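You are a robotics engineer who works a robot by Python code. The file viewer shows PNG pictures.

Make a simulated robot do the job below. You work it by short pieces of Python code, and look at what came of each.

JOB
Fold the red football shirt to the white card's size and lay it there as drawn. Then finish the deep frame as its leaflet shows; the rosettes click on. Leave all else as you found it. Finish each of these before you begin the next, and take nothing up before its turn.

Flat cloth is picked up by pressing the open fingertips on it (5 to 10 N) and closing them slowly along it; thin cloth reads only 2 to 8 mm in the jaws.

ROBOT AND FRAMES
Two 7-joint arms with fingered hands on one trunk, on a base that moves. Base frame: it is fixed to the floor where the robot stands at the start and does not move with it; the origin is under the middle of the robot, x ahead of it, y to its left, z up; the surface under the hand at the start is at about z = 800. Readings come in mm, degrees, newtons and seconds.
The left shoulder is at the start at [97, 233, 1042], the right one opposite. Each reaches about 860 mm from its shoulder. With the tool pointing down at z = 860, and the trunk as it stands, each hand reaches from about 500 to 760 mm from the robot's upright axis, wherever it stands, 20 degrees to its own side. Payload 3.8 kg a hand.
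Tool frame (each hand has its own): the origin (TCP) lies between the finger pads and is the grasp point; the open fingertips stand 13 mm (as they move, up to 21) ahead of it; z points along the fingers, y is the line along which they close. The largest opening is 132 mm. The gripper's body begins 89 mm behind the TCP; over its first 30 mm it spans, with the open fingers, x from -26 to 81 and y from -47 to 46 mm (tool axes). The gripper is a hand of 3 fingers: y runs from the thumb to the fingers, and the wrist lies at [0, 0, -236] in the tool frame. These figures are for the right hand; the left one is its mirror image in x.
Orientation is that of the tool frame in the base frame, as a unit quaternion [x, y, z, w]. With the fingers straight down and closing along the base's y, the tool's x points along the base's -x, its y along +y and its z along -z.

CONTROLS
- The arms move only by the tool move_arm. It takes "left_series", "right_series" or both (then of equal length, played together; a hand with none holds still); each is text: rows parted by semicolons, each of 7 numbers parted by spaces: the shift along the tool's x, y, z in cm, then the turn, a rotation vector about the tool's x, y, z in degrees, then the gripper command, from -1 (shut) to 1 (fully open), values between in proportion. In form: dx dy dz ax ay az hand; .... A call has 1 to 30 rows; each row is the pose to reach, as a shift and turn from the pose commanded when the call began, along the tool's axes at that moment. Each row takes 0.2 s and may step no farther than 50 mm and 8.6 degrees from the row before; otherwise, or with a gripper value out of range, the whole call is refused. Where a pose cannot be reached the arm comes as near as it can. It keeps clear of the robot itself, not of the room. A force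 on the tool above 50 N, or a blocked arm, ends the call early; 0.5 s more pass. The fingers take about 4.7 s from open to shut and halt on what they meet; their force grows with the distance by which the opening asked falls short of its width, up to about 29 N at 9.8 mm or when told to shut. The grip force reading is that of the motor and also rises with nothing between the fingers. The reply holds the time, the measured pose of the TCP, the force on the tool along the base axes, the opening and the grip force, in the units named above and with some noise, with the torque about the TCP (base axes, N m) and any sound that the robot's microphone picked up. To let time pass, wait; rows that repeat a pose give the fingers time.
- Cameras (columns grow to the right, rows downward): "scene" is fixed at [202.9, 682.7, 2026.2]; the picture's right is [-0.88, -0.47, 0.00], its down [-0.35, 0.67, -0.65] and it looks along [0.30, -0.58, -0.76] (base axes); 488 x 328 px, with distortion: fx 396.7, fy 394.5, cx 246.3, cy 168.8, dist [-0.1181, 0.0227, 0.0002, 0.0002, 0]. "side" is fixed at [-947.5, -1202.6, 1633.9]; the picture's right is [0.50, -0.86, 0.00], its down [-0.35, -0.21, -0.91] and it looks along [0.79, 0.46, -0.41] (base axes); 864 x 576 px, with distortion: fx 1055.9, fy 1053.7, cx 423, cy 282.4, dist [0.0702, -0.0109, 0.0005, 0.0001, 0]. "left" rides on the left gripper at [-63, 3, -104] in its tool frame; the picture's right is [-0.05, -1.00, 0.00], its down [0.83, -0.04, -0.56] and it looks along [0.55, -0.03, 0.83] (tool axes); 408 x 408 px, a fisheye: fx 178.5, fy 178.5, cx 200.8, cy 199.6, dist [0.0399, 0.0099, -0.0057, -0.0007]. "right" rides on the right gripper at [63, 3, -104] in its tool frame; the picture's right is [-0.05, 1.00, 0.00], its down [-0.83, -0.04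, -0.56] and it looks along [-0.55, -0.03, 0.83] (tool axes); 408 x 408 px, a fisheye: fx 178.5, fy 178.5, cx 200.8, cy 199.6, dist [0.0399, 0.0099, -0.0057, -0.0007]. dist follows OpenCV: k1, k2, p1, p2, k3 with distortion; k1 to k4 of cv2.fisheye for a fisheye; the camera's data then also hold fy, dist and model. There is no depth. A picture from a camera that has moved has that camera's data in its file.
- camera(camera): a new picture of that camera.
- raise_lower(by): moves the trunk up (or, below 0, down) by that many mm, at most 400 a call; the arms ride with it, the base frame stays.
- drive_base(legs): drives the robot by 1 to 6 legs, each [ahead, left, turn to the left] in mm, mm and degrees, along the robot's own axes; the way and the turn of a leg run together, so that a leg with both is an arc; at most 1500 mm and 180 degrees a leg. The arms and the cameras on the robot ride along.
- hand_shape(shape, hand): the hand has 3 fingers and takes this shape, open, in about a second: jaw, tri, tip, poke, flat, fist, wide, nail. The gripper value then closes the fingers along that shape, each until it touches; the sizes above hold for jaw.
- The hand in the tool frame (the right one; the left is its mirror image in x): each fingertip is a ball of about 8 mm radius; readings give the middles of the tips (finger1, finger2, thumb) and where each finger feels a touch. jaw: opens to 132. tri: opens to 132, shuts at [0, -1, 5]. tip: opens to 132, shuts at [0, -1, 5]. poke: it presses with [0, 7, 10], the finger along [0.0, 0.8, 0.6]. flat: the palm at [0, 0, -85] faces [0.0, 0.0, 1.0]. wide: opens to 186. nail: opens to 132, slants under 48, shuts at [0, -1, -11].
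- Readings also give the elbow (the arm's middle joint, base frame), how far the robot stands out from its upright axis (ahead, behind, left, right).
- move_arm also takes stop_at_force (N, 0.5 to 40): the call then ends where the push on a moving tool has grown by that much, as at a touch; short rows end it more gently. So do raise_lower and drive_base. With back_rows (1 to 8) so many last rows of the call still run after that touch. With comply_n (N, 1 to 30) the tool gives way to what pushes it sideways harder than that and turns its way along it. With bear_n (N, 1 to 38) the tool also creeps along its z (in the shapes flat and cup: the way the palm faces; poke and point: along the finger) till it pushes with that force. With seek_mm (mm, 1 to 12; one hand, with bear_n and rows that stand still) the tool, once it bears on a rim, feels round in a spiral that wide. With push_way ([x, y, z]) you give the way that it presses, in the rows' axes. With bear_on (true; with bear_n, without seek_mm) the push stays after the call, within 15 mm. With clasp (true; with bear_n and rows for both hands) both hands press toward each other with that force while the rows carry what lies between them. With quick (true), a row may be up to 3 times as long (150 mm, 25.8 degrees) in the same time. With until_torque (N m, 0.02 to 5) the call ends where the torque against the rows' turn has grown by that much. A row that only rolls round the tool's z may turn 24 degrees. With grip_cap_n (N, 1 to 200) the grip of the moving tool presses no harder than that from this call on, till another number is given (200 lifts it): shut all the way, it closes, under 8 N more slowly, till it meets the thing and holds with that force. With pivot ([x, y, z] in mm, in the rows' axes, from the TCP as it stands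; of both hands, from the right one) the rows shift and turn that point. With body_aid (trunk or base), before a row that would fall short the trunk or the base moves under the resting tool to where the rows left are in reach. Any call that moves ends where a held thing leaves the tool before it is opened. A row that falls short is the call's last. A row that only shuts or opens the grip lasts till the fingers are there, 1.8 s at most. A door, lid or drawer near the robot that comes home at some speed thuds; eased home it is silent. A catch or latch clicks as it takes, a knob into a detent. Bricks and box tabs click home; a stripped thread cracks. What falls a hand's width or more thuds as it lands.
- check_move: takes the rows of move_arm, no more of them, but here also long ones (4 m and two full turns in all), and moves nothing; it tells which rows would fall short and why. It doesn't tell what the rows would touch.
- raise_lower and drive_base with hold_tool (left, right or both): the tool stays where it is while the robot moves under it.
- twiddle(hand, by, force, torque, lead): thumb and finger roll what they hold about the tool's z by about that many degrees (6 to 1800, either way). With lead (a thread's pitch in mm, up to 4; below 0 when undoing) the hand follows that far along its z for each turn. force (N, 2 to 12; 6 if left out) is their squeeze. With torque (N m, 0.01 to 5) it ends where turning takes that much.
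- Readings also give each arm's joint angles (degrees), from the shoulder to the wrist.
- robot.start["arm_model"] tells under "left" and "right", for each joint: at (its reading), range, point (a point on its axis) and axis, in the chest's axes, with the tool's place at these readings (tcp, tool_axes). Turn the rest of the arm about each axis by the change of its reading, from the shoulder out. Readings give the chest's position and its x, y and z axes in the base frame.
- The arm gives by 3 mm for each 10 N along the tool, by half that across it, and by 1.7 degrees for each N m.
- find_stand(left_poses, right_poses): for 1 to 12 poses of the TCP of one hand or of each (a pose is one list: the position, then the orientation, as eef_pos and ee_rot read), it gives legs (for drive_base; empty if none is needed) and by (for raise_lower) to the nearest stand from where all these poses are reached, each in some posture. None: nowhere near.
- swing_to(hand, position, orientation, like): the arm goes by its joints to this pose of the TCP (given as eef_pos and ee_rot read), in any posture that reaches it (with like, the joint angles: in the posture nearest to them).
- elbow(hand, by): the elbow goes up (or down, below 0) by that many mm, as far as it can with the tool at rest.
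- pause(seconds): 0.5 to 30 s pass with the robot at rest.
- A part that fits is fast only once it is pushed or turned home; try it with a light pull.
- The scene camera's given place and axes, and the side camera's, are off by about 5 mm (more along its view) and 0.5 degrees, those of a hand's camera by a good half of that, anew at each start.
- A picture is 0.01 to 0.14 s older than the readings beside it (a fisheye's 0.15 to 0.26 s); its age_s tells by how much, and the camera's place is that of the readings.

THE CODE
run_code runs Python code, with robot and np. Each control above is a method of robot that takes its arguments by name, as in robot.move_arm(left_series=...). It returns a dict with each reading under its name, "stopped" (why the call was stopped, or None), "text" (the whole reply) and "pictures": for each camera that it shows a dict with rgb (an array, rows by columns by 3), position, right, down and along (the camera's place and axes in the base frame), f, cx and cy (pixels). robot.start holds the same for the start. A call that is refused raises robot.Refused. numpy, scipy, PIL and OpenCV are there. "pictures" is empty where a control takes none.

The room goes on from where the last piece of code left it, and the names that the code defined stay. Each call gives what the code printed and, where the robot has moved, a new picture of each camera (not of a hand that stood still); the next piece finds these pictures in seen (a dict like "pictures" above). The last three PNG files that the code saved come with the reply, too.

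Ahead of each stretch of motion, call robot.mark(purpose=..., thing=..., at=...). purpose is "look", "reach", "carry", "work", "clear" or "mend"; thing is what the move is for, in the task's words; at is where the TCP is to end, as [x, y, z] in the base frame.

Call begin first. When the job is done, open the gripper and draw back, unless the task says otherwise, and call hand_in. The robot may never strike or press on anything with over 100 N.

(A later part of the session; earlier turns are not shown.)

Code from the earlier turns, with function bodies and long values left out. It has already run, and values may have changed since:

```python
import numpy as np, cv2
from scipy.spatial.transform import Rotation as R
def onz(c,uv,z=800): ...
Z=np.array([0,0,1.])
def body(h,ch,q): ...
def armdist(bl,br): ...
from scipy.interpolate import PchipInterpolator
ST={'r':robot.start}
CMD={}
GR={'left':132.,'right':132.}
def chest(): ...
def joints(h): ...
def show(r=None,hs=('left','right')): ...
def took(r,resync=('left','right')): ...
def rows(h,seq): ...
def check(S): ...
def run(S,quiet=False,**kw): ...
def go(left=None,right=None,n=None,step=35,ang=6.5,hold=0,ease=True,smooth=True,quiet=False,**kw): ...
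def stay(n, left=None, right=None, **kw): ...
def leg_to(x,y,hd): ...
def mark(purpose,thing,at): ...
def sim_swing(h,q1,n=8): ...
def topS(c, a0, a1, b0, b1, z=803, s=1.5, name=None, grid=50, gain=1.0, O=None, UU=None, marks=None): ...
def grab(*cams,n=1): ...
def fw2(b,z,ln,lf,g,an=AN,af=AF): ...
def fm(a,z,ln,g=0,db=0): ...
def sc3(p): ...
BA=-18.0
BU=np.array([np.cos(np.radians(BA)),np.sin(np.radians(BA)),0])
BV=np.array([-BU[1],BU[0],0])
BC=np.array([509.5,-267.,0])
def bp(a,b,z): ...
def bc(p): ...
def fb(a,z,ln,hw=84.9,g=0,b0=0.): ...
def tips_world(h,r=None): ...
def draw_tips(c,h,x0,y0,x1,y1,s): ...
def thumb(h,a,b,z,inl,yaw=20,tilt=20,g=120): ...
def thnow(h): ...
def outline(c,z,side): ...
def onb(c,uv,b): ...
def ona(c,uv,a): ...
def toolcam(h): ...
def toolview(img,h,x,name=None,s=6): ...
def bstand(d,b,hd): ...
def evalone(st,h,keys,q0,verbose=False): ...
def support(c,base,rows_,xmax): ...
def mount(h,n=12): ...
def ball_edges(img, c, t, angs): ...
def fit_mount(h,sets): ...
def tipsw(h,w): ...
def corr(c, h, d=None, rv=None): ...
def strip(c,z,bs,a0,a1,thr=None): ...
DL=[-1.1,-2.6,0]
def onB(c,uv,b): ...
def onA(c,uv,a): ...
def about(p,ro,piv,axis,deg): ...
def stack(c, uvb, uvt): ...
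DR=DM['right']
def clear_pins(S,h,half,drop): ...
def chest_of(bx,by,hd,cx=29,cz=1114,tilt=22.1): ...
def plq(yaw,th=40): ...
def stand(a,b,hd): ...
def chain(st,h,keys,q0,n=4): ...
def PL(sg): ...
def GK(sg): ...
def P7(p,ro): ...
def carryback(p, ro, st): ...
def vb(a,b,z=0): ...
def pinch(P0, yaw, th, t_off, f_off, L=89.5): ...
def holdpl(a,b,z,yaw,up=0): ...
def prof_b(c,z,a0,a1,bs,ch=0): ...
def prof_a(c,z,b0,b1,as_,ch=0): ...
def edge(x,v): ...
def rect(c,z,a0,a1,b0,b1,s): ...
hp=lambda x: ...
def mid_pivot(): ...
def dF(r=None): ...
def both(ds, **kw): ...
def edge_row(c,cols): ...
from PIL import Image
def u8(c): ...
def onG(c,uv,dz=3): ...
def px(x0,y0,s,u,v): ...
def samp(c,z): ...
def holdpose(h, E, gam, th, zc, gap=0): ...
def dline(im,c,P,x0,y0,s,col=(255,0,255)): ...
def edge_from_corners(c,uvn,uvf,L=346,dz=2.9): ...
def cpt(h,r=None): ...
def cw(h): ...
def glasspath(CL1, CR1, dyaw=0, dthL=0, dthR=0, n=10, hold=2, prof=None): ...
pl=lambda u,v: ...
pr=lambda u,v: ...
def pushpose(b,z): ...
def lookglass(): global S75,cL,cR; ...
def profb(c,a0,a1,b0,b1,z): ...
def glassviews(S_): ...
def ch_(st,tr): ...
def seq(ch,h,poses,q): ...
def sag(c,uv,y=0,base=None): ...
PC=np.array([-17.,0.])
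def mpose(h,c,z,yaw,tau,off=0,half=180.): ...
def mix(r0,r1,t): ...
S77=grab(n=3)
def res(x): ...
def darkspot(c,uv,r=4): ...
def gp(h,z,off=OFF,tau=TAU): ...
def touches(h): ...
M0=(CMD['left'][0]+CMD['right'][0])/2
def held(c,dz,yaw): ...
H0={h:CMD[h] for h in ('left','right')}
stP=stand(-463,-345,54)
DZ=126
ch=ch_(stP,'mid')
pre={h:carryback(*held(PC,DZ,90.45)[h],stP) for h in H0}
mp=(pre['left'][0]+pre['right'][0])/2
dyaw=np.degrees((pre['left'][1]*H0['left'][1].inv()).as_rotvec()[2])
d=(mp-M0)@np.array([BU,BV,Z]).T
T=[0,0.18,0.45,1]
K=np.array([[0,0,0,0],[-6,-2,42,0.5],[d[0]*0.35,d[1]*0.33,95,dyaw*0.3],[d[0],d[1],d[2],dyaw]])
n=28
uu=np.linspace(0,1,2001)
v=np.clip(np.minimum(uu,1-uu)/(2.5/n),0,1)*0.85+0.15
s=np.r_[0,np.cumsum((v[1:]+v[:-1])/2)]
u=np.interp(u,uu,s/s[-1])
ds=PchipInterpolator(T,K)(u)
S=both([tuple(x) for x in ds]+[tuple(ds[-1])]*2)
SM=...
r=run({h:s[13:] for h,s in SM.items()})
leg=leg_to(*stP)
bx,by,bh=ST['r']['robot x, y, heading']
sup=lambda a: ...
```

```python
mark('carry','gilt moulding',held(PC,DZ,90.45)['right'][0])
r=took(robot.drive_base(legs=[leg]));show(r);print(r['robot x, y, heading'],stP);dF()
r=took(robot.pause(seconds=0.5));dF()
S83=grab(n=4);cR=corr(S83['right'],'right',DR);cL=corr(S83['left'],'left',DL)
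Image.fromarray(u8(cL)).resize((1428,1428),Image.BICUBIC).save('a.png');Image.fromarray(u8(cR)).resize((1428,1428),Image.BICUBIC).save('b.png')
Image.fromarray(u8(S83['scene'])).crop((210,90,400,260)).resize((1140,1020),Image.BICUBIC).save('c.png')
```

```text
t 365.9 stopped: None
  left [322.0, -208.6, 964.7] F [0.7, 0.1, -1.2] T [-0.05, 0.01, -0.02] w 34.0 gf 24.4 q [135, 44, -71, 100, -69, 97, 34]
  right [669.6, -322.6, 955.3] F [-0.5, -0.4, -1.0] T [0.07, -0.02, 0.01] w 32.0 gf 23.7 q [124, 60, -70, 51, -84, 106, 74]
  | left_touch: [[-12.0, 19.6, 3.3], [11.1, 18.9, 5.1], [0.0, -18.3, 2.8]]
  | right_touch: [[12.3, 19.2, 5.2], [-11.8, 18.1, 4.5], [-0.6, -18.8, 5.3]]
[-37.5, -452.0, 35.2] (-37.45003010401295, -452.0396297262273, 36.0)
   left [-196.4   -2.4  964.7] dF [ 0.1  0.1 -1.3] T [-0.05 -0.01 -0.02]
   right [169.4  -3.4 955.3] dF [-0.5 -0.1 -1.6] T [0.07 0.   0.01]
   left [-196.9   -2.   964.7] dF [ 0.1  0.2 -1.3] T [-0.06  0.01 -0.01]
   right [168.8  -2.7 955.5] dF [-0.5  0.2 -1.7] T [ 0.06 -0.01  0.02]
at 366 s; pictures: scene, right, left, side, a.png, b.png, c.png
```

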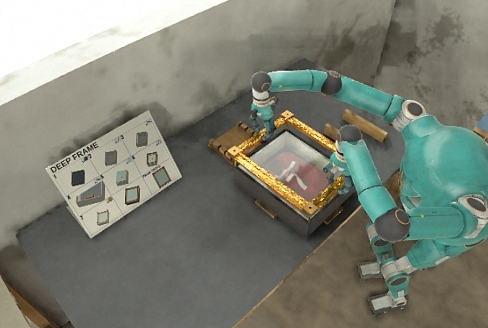

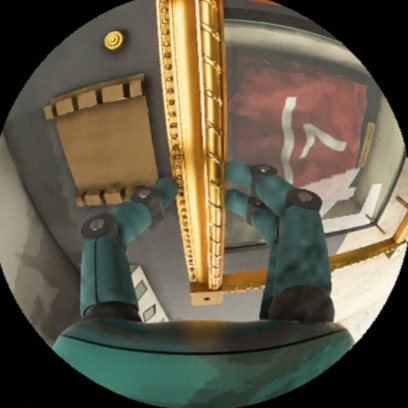

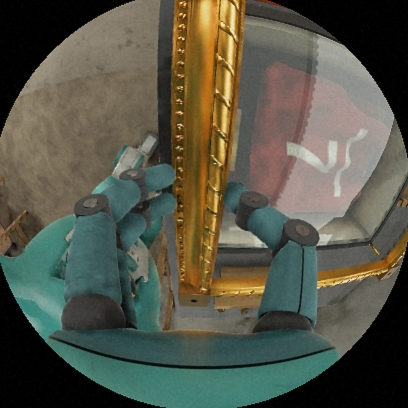

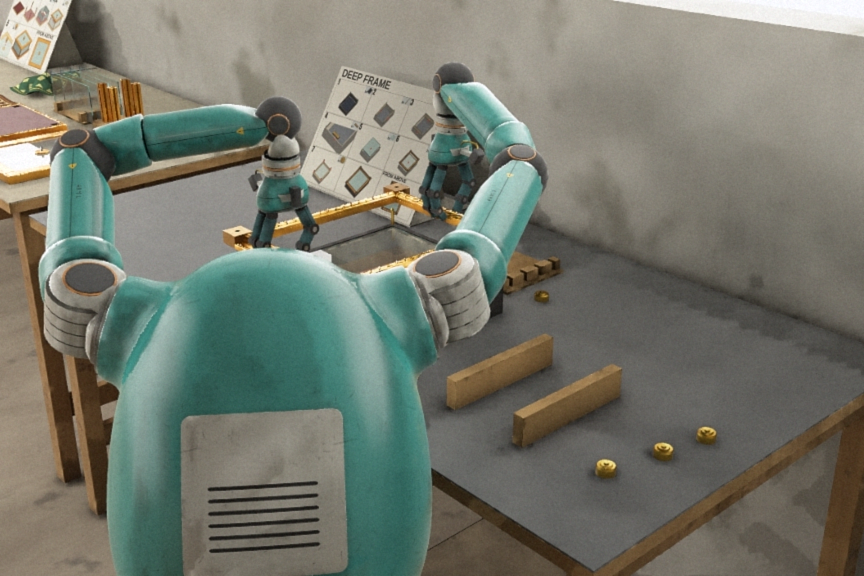

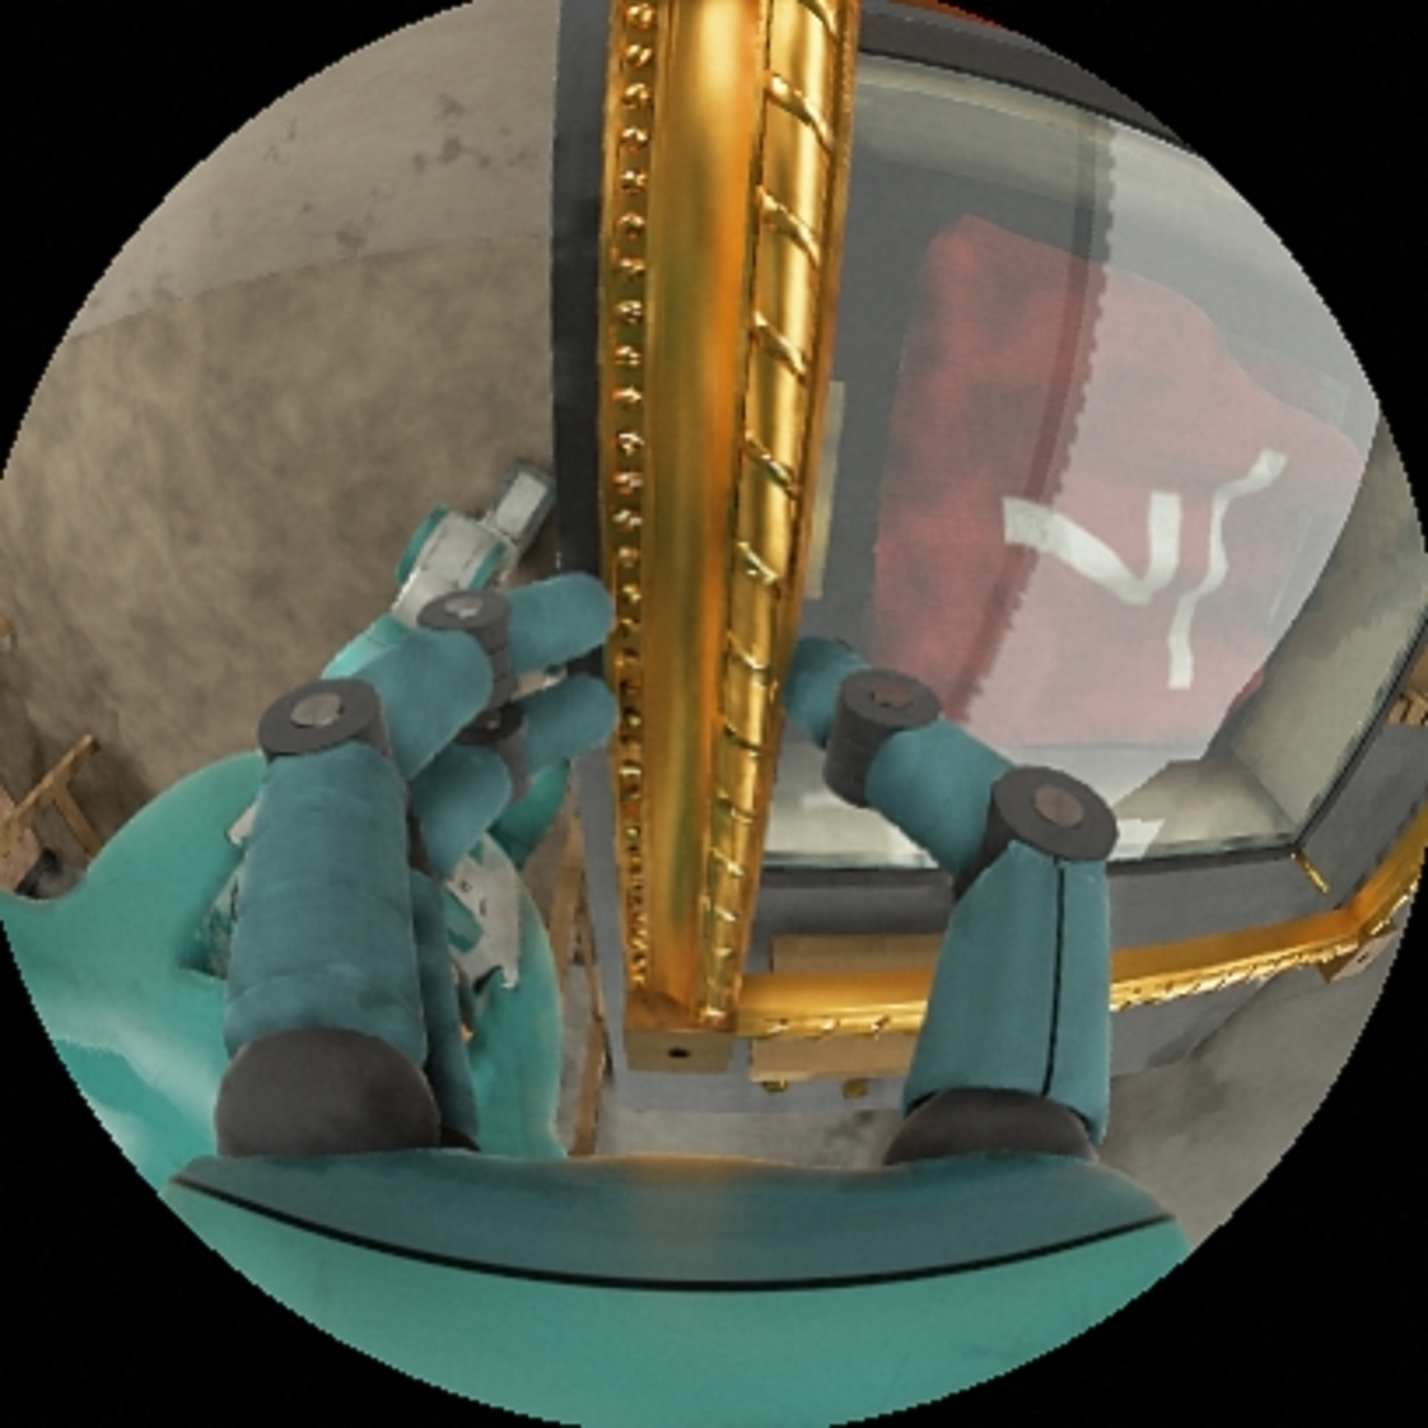

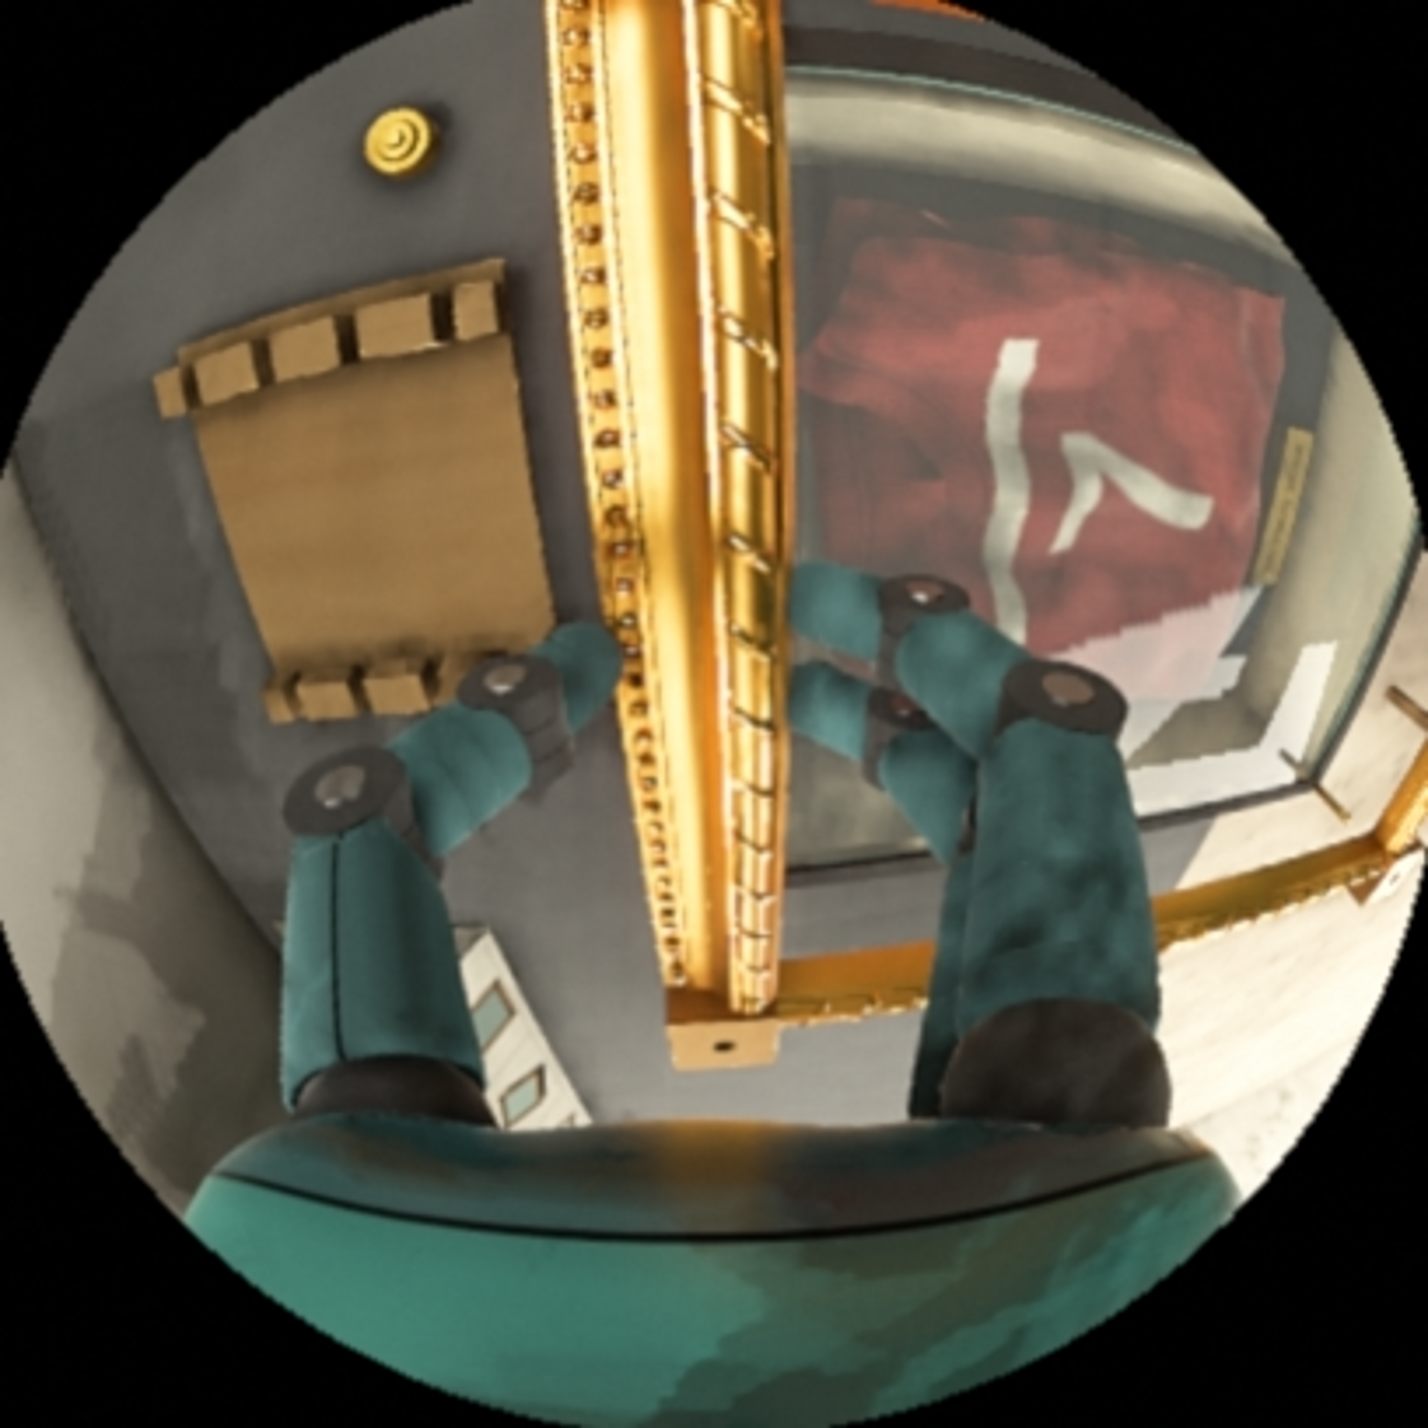

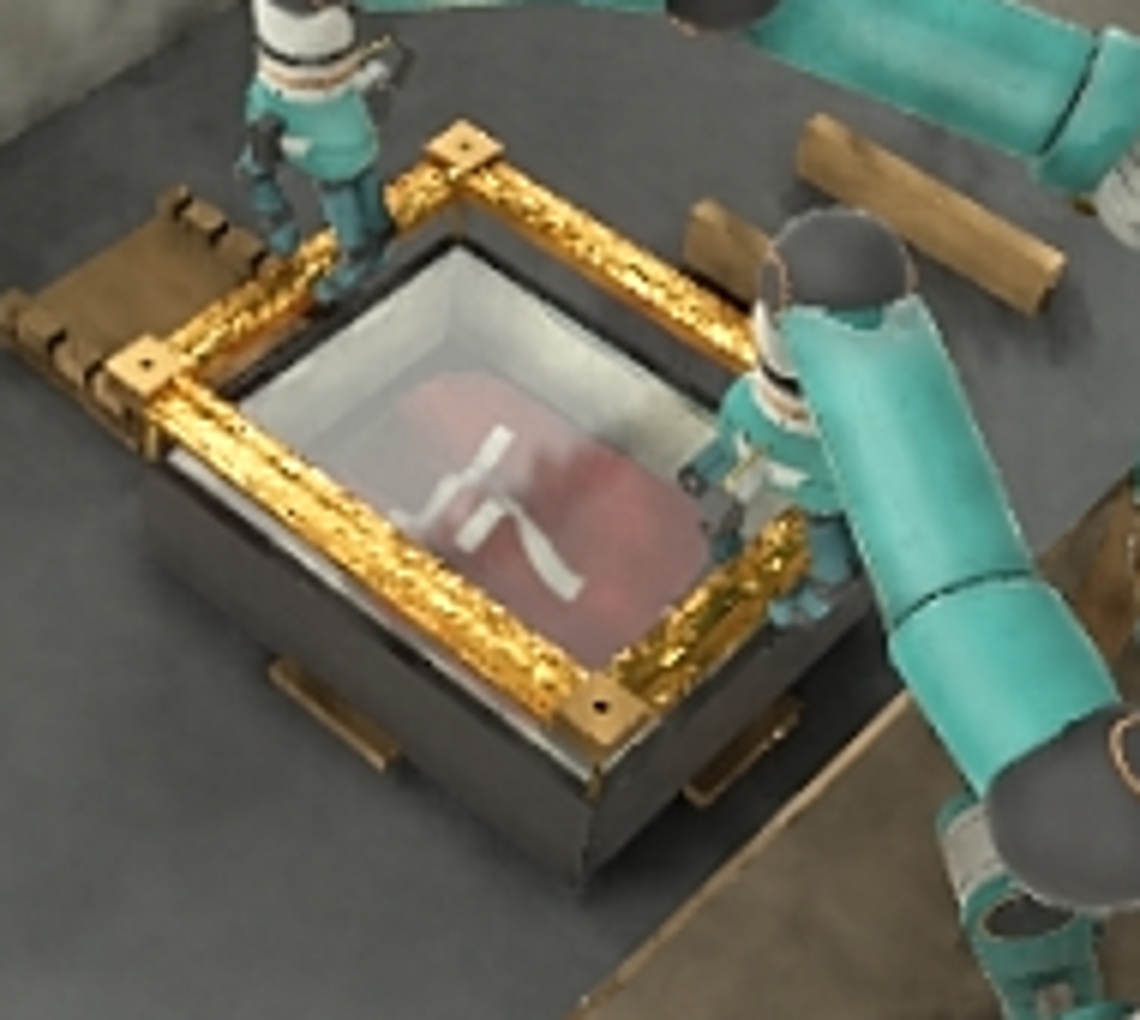

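```python
S83.update(grab('side','scene',n=12))
def zoom(c,u,v,w,h,s,gain=1.0):
    a=np.clip(np.asarray(c['rgb'],float)*gain,0,255).astype(np.uint8)
    return np.array(Image.fromarray(a).crop((u,v,u+w,v+h)).resize((w*s,h*s),Image.BICUBIC))
cs=S83['side'];co=S77['side']
Image.fromarray(np.vstack([np.hstack([zoom(cs,215,215,40,60,12,1.3),zoom(co,215,215,40,60,12,1.3)]),np.hstack([zoom(cs,375,175,40,60,12,1.3),zoom(co,375,175,40,60,12,1.3)])])).save('a.png')
c=S83['scene'];co=S77['scene']
Image.fromarray(np.vstack([np.hstack([zoom(k,u,v,28,32,16,1.3) for u,v in ((221,140),(296,198),(273,106))]) for k in (c,co)])).save('b.png')
```

```text
at 366 s; pictures: a.png, b.png
```

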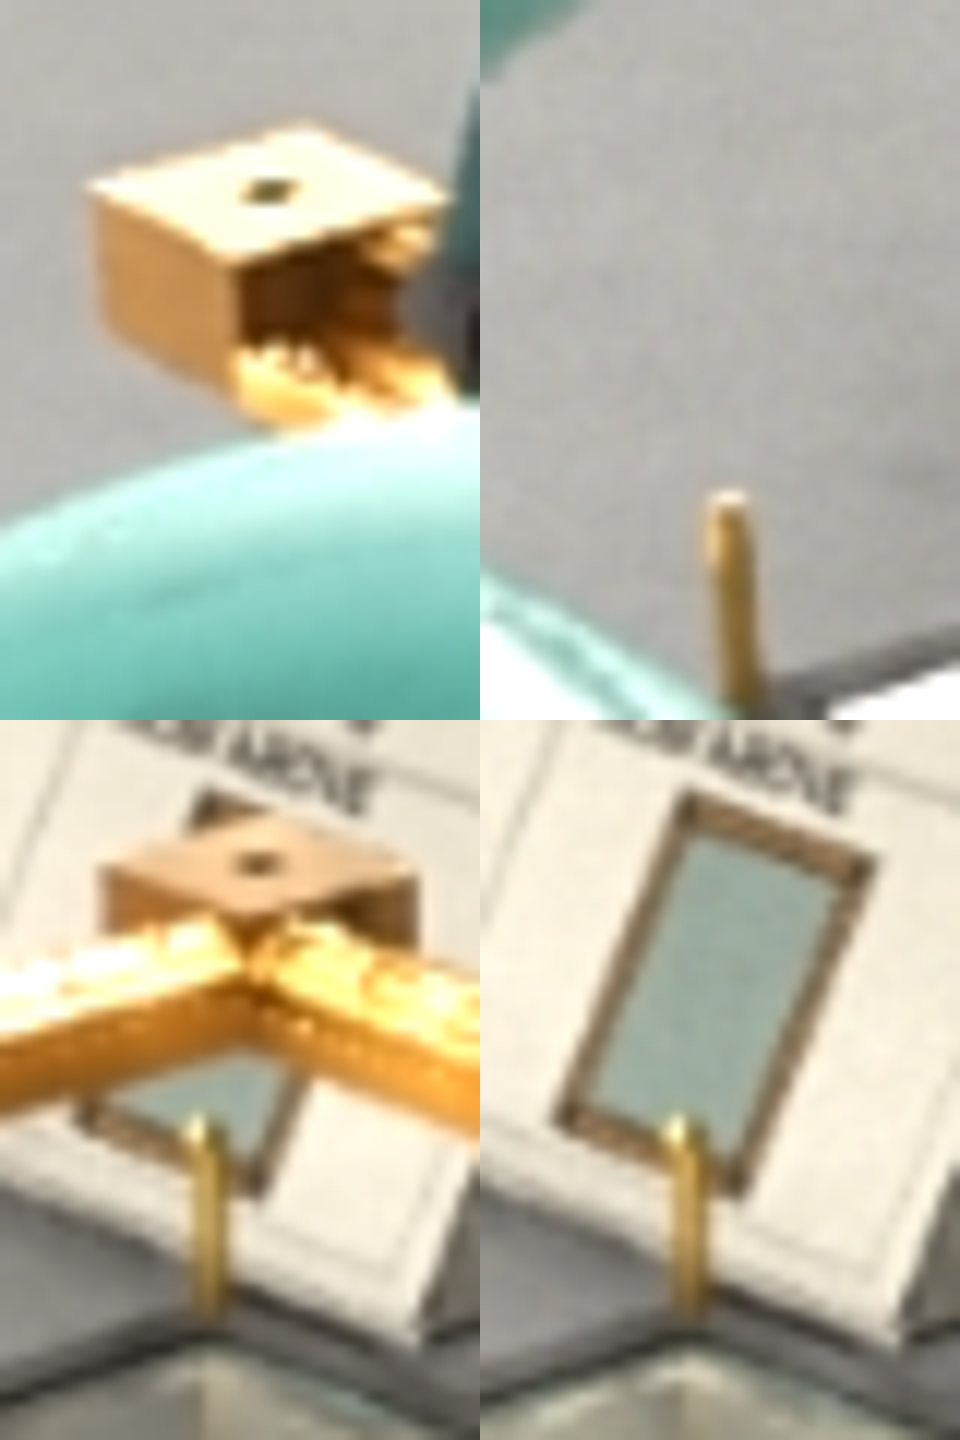

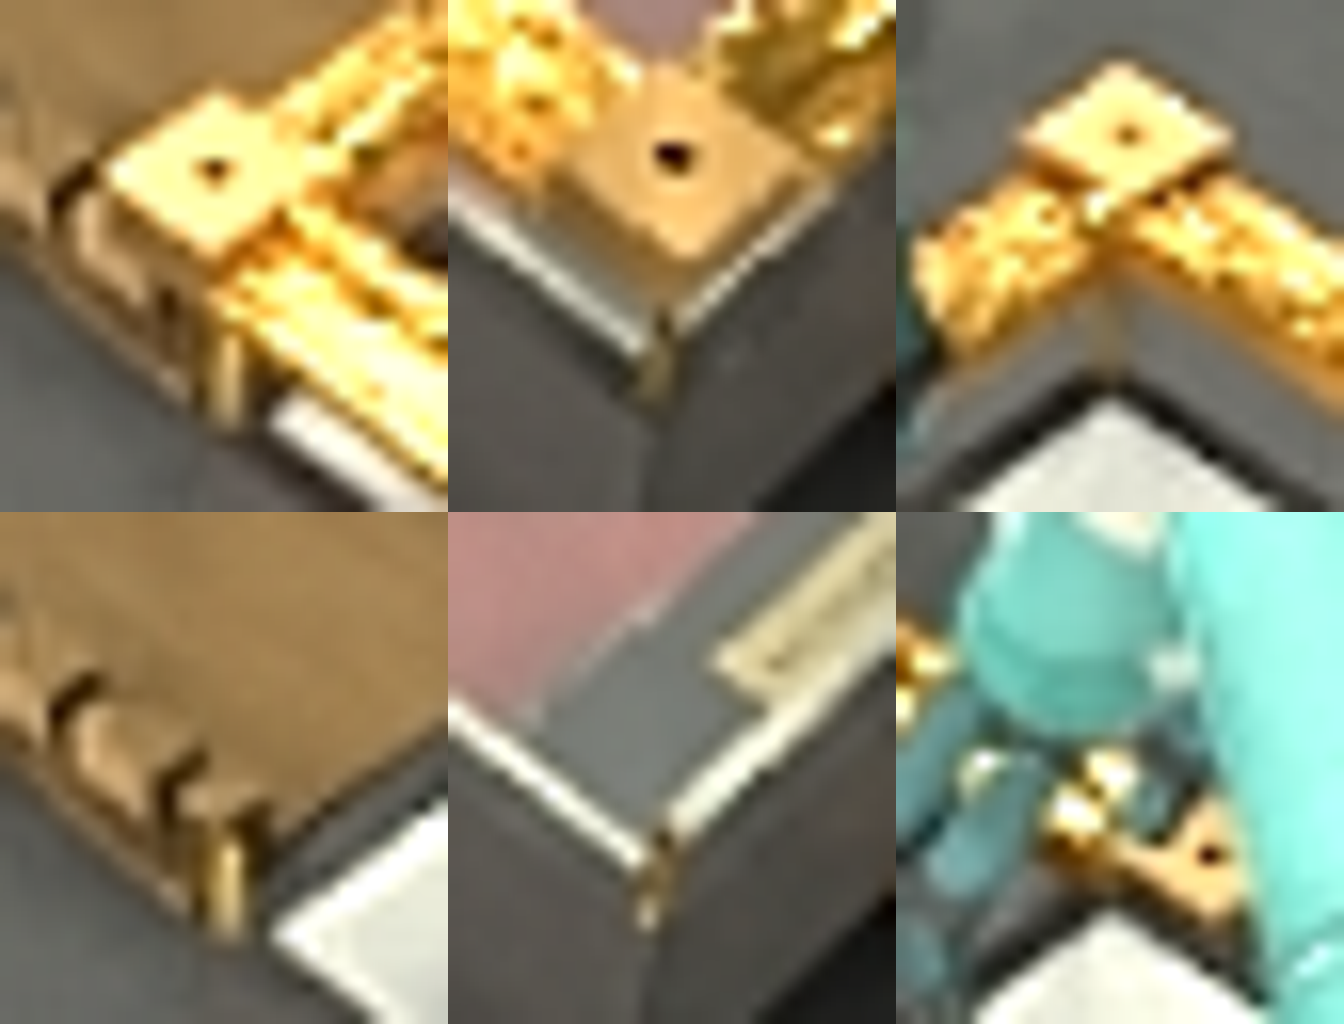

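```python
PIN={'NL':(-180,146),'FL':(180,146),'FR':(180,-146),'NR':(-180,-146)}
def rel(c,pin_uv,zp,hole_uv,zh):
    p=onz(c,pin_uv,zp);h=onz(c,hole_uv,zh);v=(p-np.asarray(c['position']));v[2]=0;v/=np.linalg.norm(v);n=np.cross(Z,v)
    return bc(p),(h-p)@np.array([BU,BV]).T,np.array([n@BU,n@BV]),(h-p)@n,(h-p)@v
cs,c=S83['side'],S83['scene']
PS={'NL':(px(215,215,12,247,505),921),'FL':(px(375,175,12,205,412),921)}
PSc={'FL':(px(221,140,16,229,424),890),'NL':(px(296,198,16,201,398),890),'FR':(px(273,106,16,214,374),890)}
rows_=[]
for k,uv in (('NL',px(215,215,12,270,190)),('FL',px(375,175,12,258,144))):
    o=rel(cs,*PS[k],darkspot(cs,uv,3),970.5);print('side',k,[np.round(x,2) for x in o]);rows_.append((k,o[2],o[3],1.0))
for k,uv in (('FL',px(221,140,16,214,170)),('NL',px(296,198,16,226,156)),('FR',px(273,106,16,232,134))):
    o=rel(c,*PSc[k],darkspot(c,uv,2),970.5);print('scene',k,[np.round(x,2) for x in o]);rows_.append((k,o[2],o[3],0.6))
f35=lambda u,v:(u/3.5-.5,v/3.5-.5)
o=rel(cL,f35(1325,889),922+5,f35(1364,958),970.5+5);print('L FR',[np.round(x,2) for x in o]);rows_.append(('FR',o[2],o[3],0.7))
o=rel(cR,f35(1346,816),922-4,f35(1395,879),970.5-4);print('R NL',[np.round(x,2) for x in o]);rows_.append(('NL',o[2],o[3],0.7))
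def solve(rows_):
    A=np.array([[n[0]*w,n[1]*w,(-n[0]*PIN[k][1]+n[1]*PIN[k][0])*np.pi/180*w] for k,n,d,w in rows_]);y=np.array([d*w for k,n,d,w in rows_])
    x=np.linalg.lstsq(A,y,rcond=None)[0];print('offset a,b,yaw',np.round(x,2),'res',np.round(A@x-y,2));return x
x=solve(rows_)
```

```text
side NL [array([-208.8,  141. ,  921. ]), array([ 4.07, -6.32]), array([-0.86,  0.51]), np.float64(-6.74), np.float64(-3.33)]
side FL [array([149.5, 143.3, 921. ]), array([  0.02, -14.39]), array([-0.77,  0.64]), np.float64(-9.27), np.float64(-11.0)]
scene FL [array([154.8, 148.8, 890. ]), array([ 6.17, -3.77]), array([0.67, 0.75]), np.float64(1.29), np.float64(7.11)]
scene NL [array([-204.9,  145.4,  890. ]), array([ 7.18, -1.43]), array([0.87, 0.5 ]), np.float64(5.52), np.float64(4.81)]
scene FR [array([ 157. , -143.3,  890. ]), array([ 2.12, -0.8 ]), array([0.79, 0.61]), np.float64(1.18), np.float64(1.93)]
L FR [array([ 168.9, -146.1,  927. ]), array([-1.22, -3.89]), array([0.5 , 0.87]), np.float64(-3.98), np.float64(0.87)]
R NL [array([-197.4,  145.6,  918. ]), array([-2.51,  4.67]), array([-0.5 , -0.87]), np.float64(-2.8), np.float64(4.51)]
offset a,b,yaw [ 5.68 -3.32 -0.69] res [-0.23  0.06 -0.26  0.2  -0.87  0.82  0.07]
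at 366 s; pictures: none, as the robot has not moved
```

```python
def mv(seq,hold=2,**kw):
    # seq: (da,db,dz_left,dz_right,dyaw)
    m=(CMD['left'][0]+CMD['right'][0])/2;S={'left':[],'right':[]};L=np.linalg.norm(CMD['left'][0]-CMD['right'][0])
    for da,db,zl,zr,yw in list(seq)+[seq[-1]]*hold:
        qq=R.from_euler('z',yw,degrees=True)*R.from_rotvec(-BV*(zr-zl)/L)
        for h in S: S[h].append((m+qq.apply(CMD[h][0]-m)+vb(da,db,(zl+zr)/2),qq*CMD[h][1],GR[h]))
    return run(S,**kw)
mark('carry','gilt moulding',CMD['right'][0]+vb(-5.7,5.5,-13))
mv([tuple(np.array([-5.7,3.3,-15,-13,0.69])*t) for t in (0.12,0.38,0.68,0.9,1)],hold=3);dF()
S84=grab(n=8);cR=corr(S84['right'],'right',DR);cL=corr(S84['left'],'left',DL);cs,c=S84['side'],S84['scene']
Image.fromarray(np.vstack([np.hstack([zoom(cs,215,215,40,50,12,1.2),zoom(cs,375,180,40,50,12,1.2)]),np.hstack([zoom(k,u,v,20,26,16,1.2) for k,u,v in ((c,225,143),(c,299,201),(c,276,108))])])).save('a.png')
Image.fromarray(np.hstack([zoom(cL,358,235,50,55,14,1.3),zoom(cR,358,215,50,55,14,1.0)])).save('b.png')
```

```text
t 368.1 stopped: None
  left [316.7, -204.6, 950.0] F [1.8, -0.1, -0.9] T [-0.05, -0.03, 0.02] w 33.8 gf 24.3 q [134, 45, -72, 103, -70, 96, 36]
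  right [665.5, -314.4, 942.0] F [-1.5, 0.1, -1.1] T [0.04, -0.01, 0.02] w 31.8 gf 23.6 q [123, 60, -70, 52, -84, 105, 75]
  | left_mean force: [1.77, -0.2, -0.87]
  | left_touch: [[-12.9, 18.9, 4.5], [10.9, 17.5, 4.4], [0.1, -19.5, 2.9]]
  | right_mean force: [-1.59, 0.1, -1.04]
  | right_touch: [[11.6, 18.4, 4.3], [-12.0, 17.4, 4.5], [-0.1, -18.8, 5.6]]
  | left joints allow a turn about the tool's z of: [210.0, -150.0]
  | right joints allow a turn about the tool's z of: [90.0, -240.0]
   left [-2.026e+02 -2.000e-01  9.500e+02] dF [ 1.2  0.1 -1. ] T [-0.04 -0.04  0.02]
   right [163.    3.1 942. ] dF [-1.7  0.1 -1.6] T [0.04 0.   0.02]
at 368 s; pictures: scene, right, left, side, a.png, b.png
```

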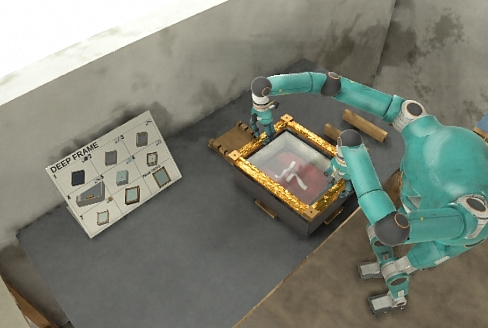

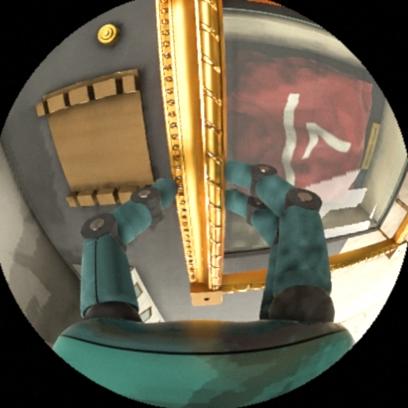

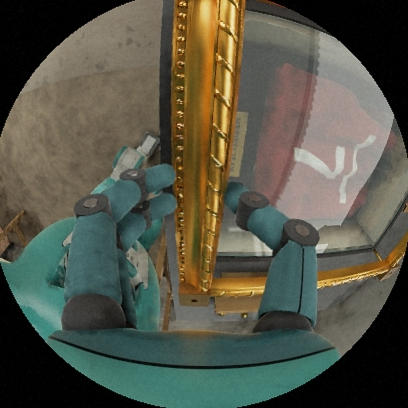

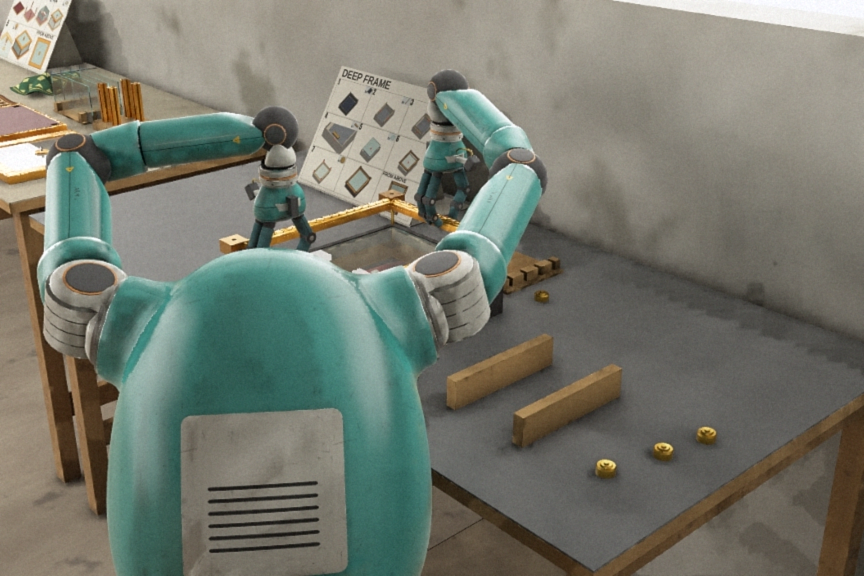

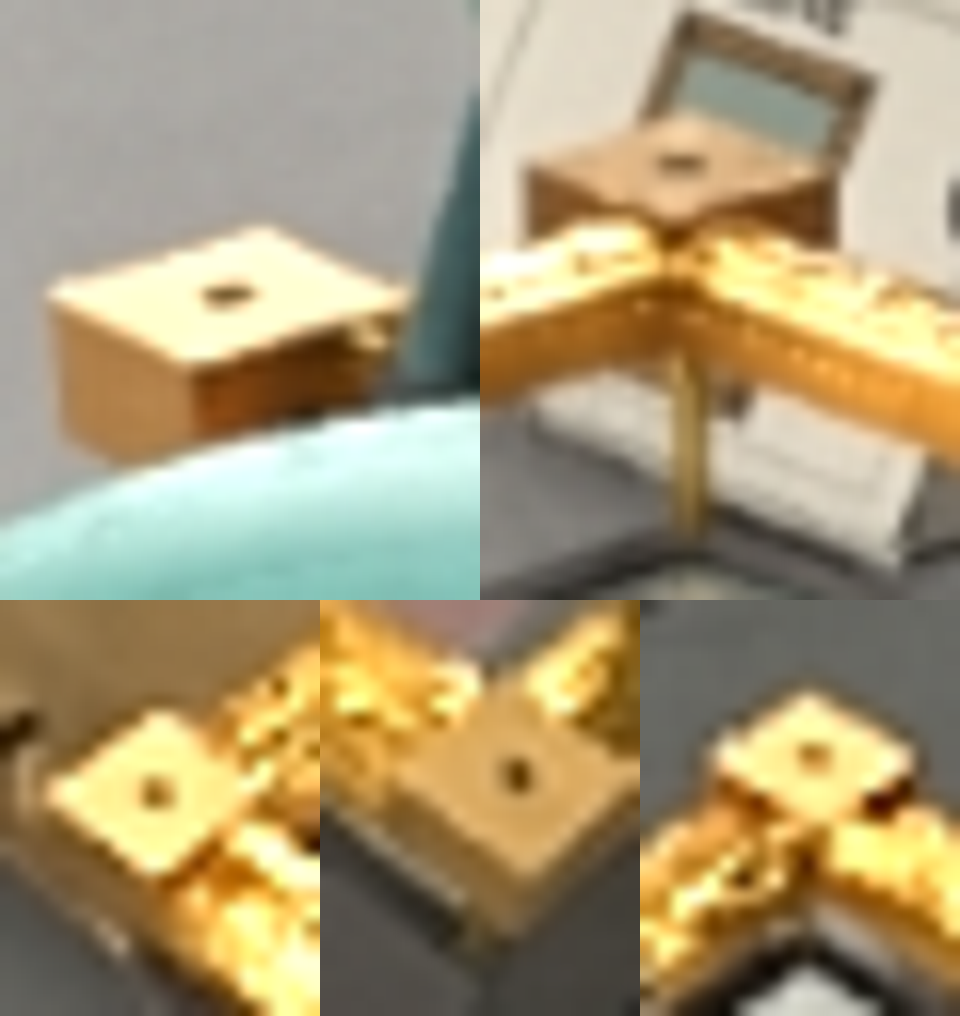

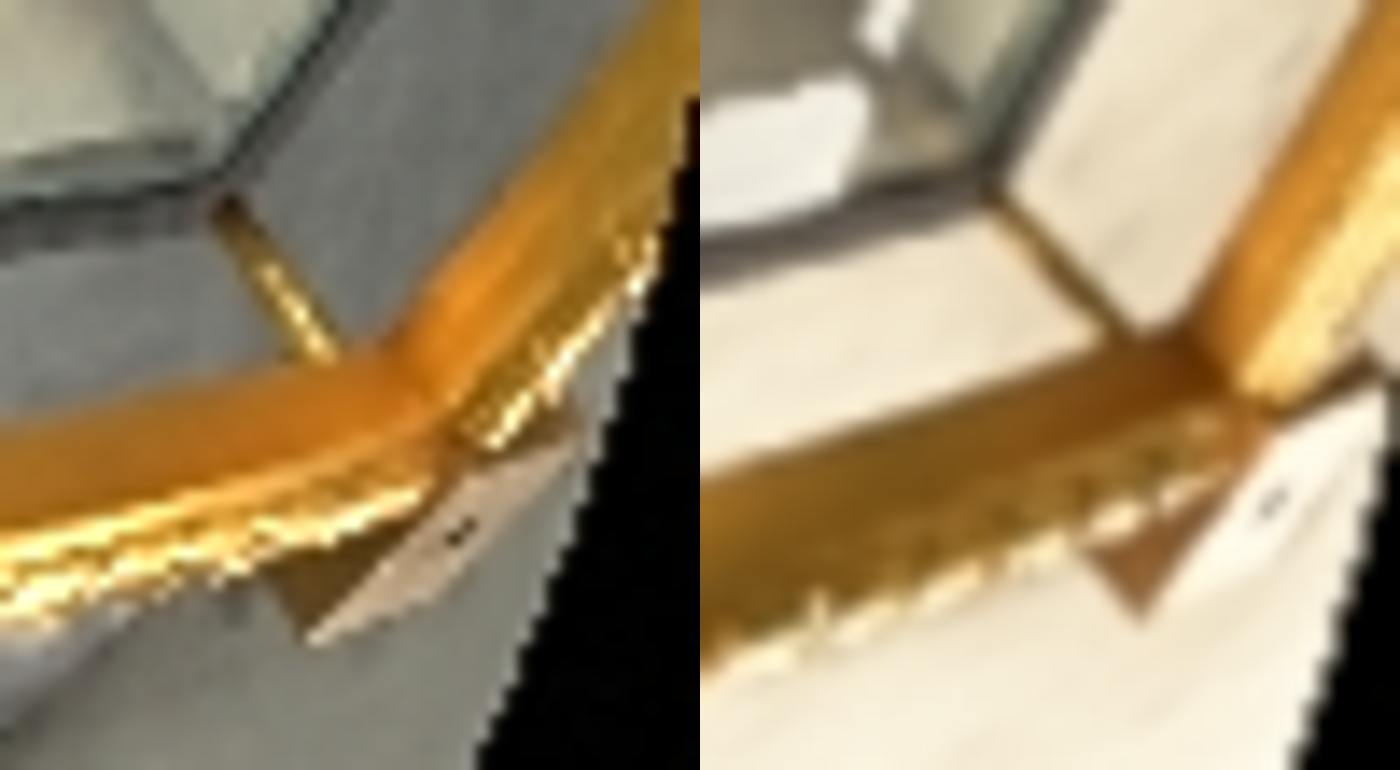

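```python
def blob(c,uv,rx=3,ry=3,k=0):
    g=np.asarray(c['rgb'],float)[...,:2].sum(2);u0,v0=int(round(uv[0])),int(round(uv[1]))
    w=g[v0-ry:v0+ry+1,u0-rx:u0+rx+1];V,U_=np.mgrid[-ry:ry+1,-rx:rx+1];m=(U_/(rx+.4))**2+(V/(ry+.4))**2<=1
    kk=np.clip(np.percentile(w[m],60)-w,0,None)*m
    return np.array([u0+(kk*U_).sum()/kk.sum(),v0+(kk*V).sum()/kk.sum()])
def pinline(c,v0,v1,u0,u1):
    out=[]
    for v in range(v0,v1):
        im=np.asarray(c['rgb'],float)[v,u0:u1];bg=(im[0]+im[-1])/2;k=np.clip((bg[2]-im[:,2]),0,None);out.append((u0+(k*np.arange(len(k))).sum()/k.sum(),v))
    return np.mean(out,0)
pNL=pinline(S77['side'],259,270,231,241);print(pNL,PS['NL'][0])
PS['NL']=(pNL,908);zh=954
rows_=[]
for k,uv in (('NL',px(215,215,12,229,294)),('FL',px(375,180,12,202,162))):
    o=rel(cs,*PS[k],blob(cs,uv,4,2),zh);print('side',k,[np.round(x,2) for x in o]);rows_.append((k,o[2],o[3],1.0))
for k,uv in (('FL',px(225,143,16,156,193)),('NL',px(299,201,16,196,175)),('FR',px(276,108,16,174,155))):
    o=rel(c,*PSc[k],blob(c,uv,2,2),zh);print('scene',k,[np.round(x,2) for x in o]);rows_.append((k,o[2],o[3],0.6))
o=rel(cL,px(358,235,14,315,345),920+5,px(358,235,14,460,534),zh+5);print('L FR',[np.round(x,2) for x in o]);rows_.append(('FR',o[2],o[3],0.7))
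o=rel(cR,px(358,215,14,1115-700,322),920-4,px(358,215,14,1273-700,503),zh-4);print('R NL',[np.round(x,2) for x in o]);rows_.append(('NL',o[2],o[3],0.7))
x=solve(rows_)
ims=[topS(cL,-240,0,-175,175,z=895,s=2.5,O=BC,UU=BU,grid=20,gain=1.3),topS(cR,-40,200,-175,175,z=886,s=2.5,O=BC,UU=BU,grid=20)]
Image.fromarray(np.vstack([np.array(i) for i in ims[::-1]])).save('a.png')
```

```text
[235.80076889 264.        ] (235.08333333333334, 256.5833333333333)
side NL [array([-209.9,  138.7,  908. ]), array([0.59, 1.85]), array([-0.86,  0.51]), np.float64(0.45), np.float64(1.89)]
side FL [array([149.5, 143.3, 921. ]), array([-1.88, -1.91]), array([-0.77,  0.64]), np.float64(0.21), np.float64(-2.67)]
scene FL [array([154.8, 148.8, 890. ]), array([0.55, 0.63]), array([0.67, 0.75]), np.float64(0.83), np.float64(-0.01)]
scene NL [array([-204.9,  145.4,  890. ]), array([-0.64, -1.62]), array([0.87, 0.5 ]), np.float64(-1.36), np.float64(1.09)]
scene FR [array([ 157. , -143.3,  890. ]), array([1.99, 1.86]), array([0.79, 0.61]), np.float64(2.71), np.float64(-0.24)]
L FR [array([ 163.3, -144. ,  925. ]), array([12.52, -4.73]), array([0.49, 0.87]), np.float64(2.06), np.float64(13.22)]
R NL [array([-201.4,  147.7,  916. ]), array([-11.56,   6.37]), array([-0.49, -0.87]), np.float64(0.17), np.float64(13.2)]
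offset a,b,yaw [0.65 0.46 0.28] res [-0.61  0.72  0.07  0.65 -0.48 -0.15  0.17]
at 368 s; pictures: a.png
```

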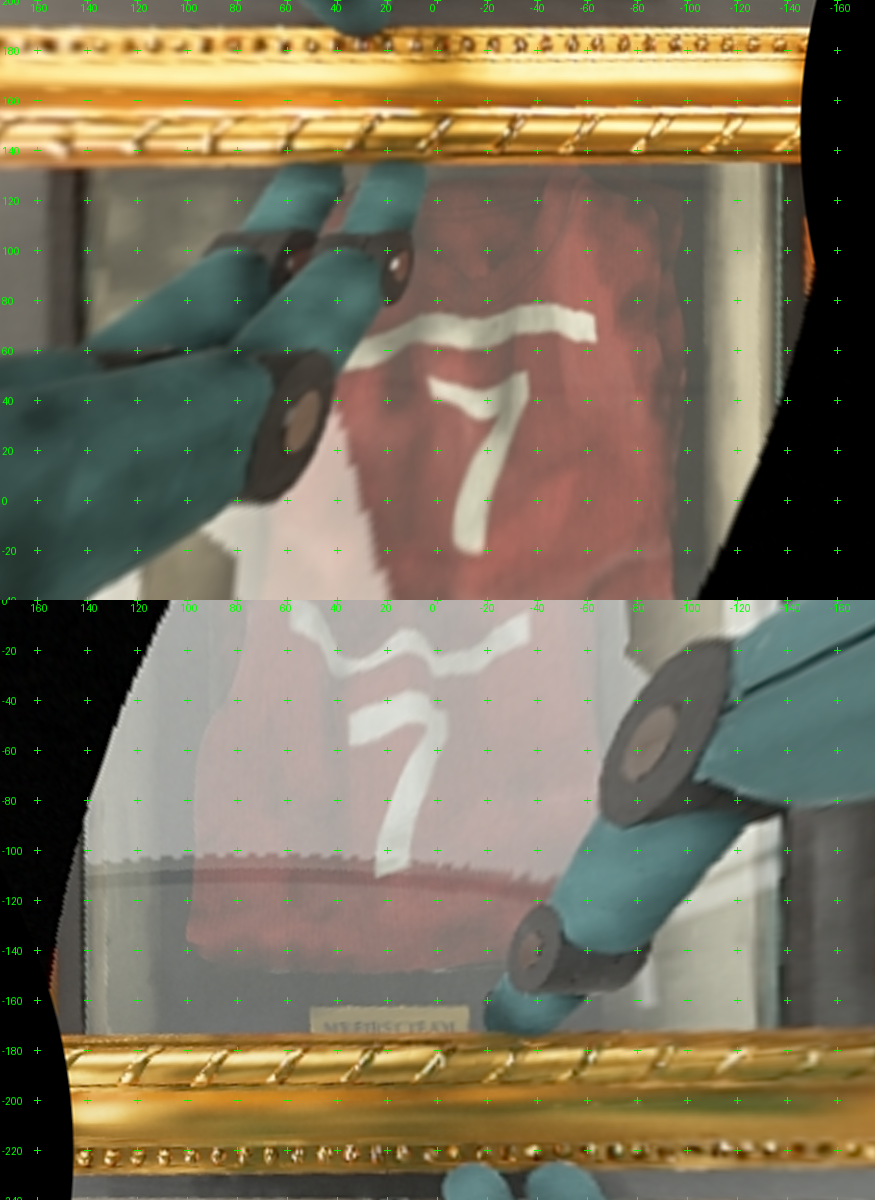

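```python
F0={h:np.array(ST['r'][h+'_mean force']) for h in ('left','right')}
zs=[1.5,3.2,4.8,6.2,7.5,8.8,10.2,11.8,13.5,15]
mark('carry','gilt moulding',CMD['right'][0]-Z*40)
mv([(-0.6*min(1,z/3),-0.45*min(1,z/3),-z,-z,-0.25*min(1,z/3)) for z in zs],hold=2,stop_at_force=3);dF()
```

```text
t 370.7 stopped: None
  left [316.5, -205.2, 934.7] F [1.9, -0.2, -0.8] T [-0.07, -0.02, 0.0] w 33.8 gf 23.9 q [132, 45, -73, 104, -72, 94, 36]
  right [664.8, -315.9, 927.0] F [-1.6, 0.3, -1.1] T [0.02, -0.03, 0.0] w 31.8 gf 24.2 q [121, 61, -70, 55, -84, 103, 76]
  | left_mean force: [1.73, -0.17, -0.9]
  | left_touch: [[-12.8, 19.3, 4.0], [10.6, 18.3, 4.5], [-1.1, -19.4, 3.6]]
  | right_mean force: [-1.46, 0.21, -1.09]
  | right_touch: [[11.2, 17.5, 5.0], [-11.3, 17.9, 5.1], [0.2, -19.0, 5.4]]
  | left joints allow a turn about the tool's z of: [210.0, -140.0]
  | right joints allow a turn about the tool's z of: [90.0, -240.0]
   left [-2.027e+02 -9.000e-01  9.347e+02] dF [-0.  0. -0.] T [-0.06 -0.04  0.  ]
   right [162.8   1.5 927. ] dF [ 0.1  0.1 -0.1] T [ 0.03 -0.02  0.  ]
at 371 s; pictures: scene, right, left, side
```

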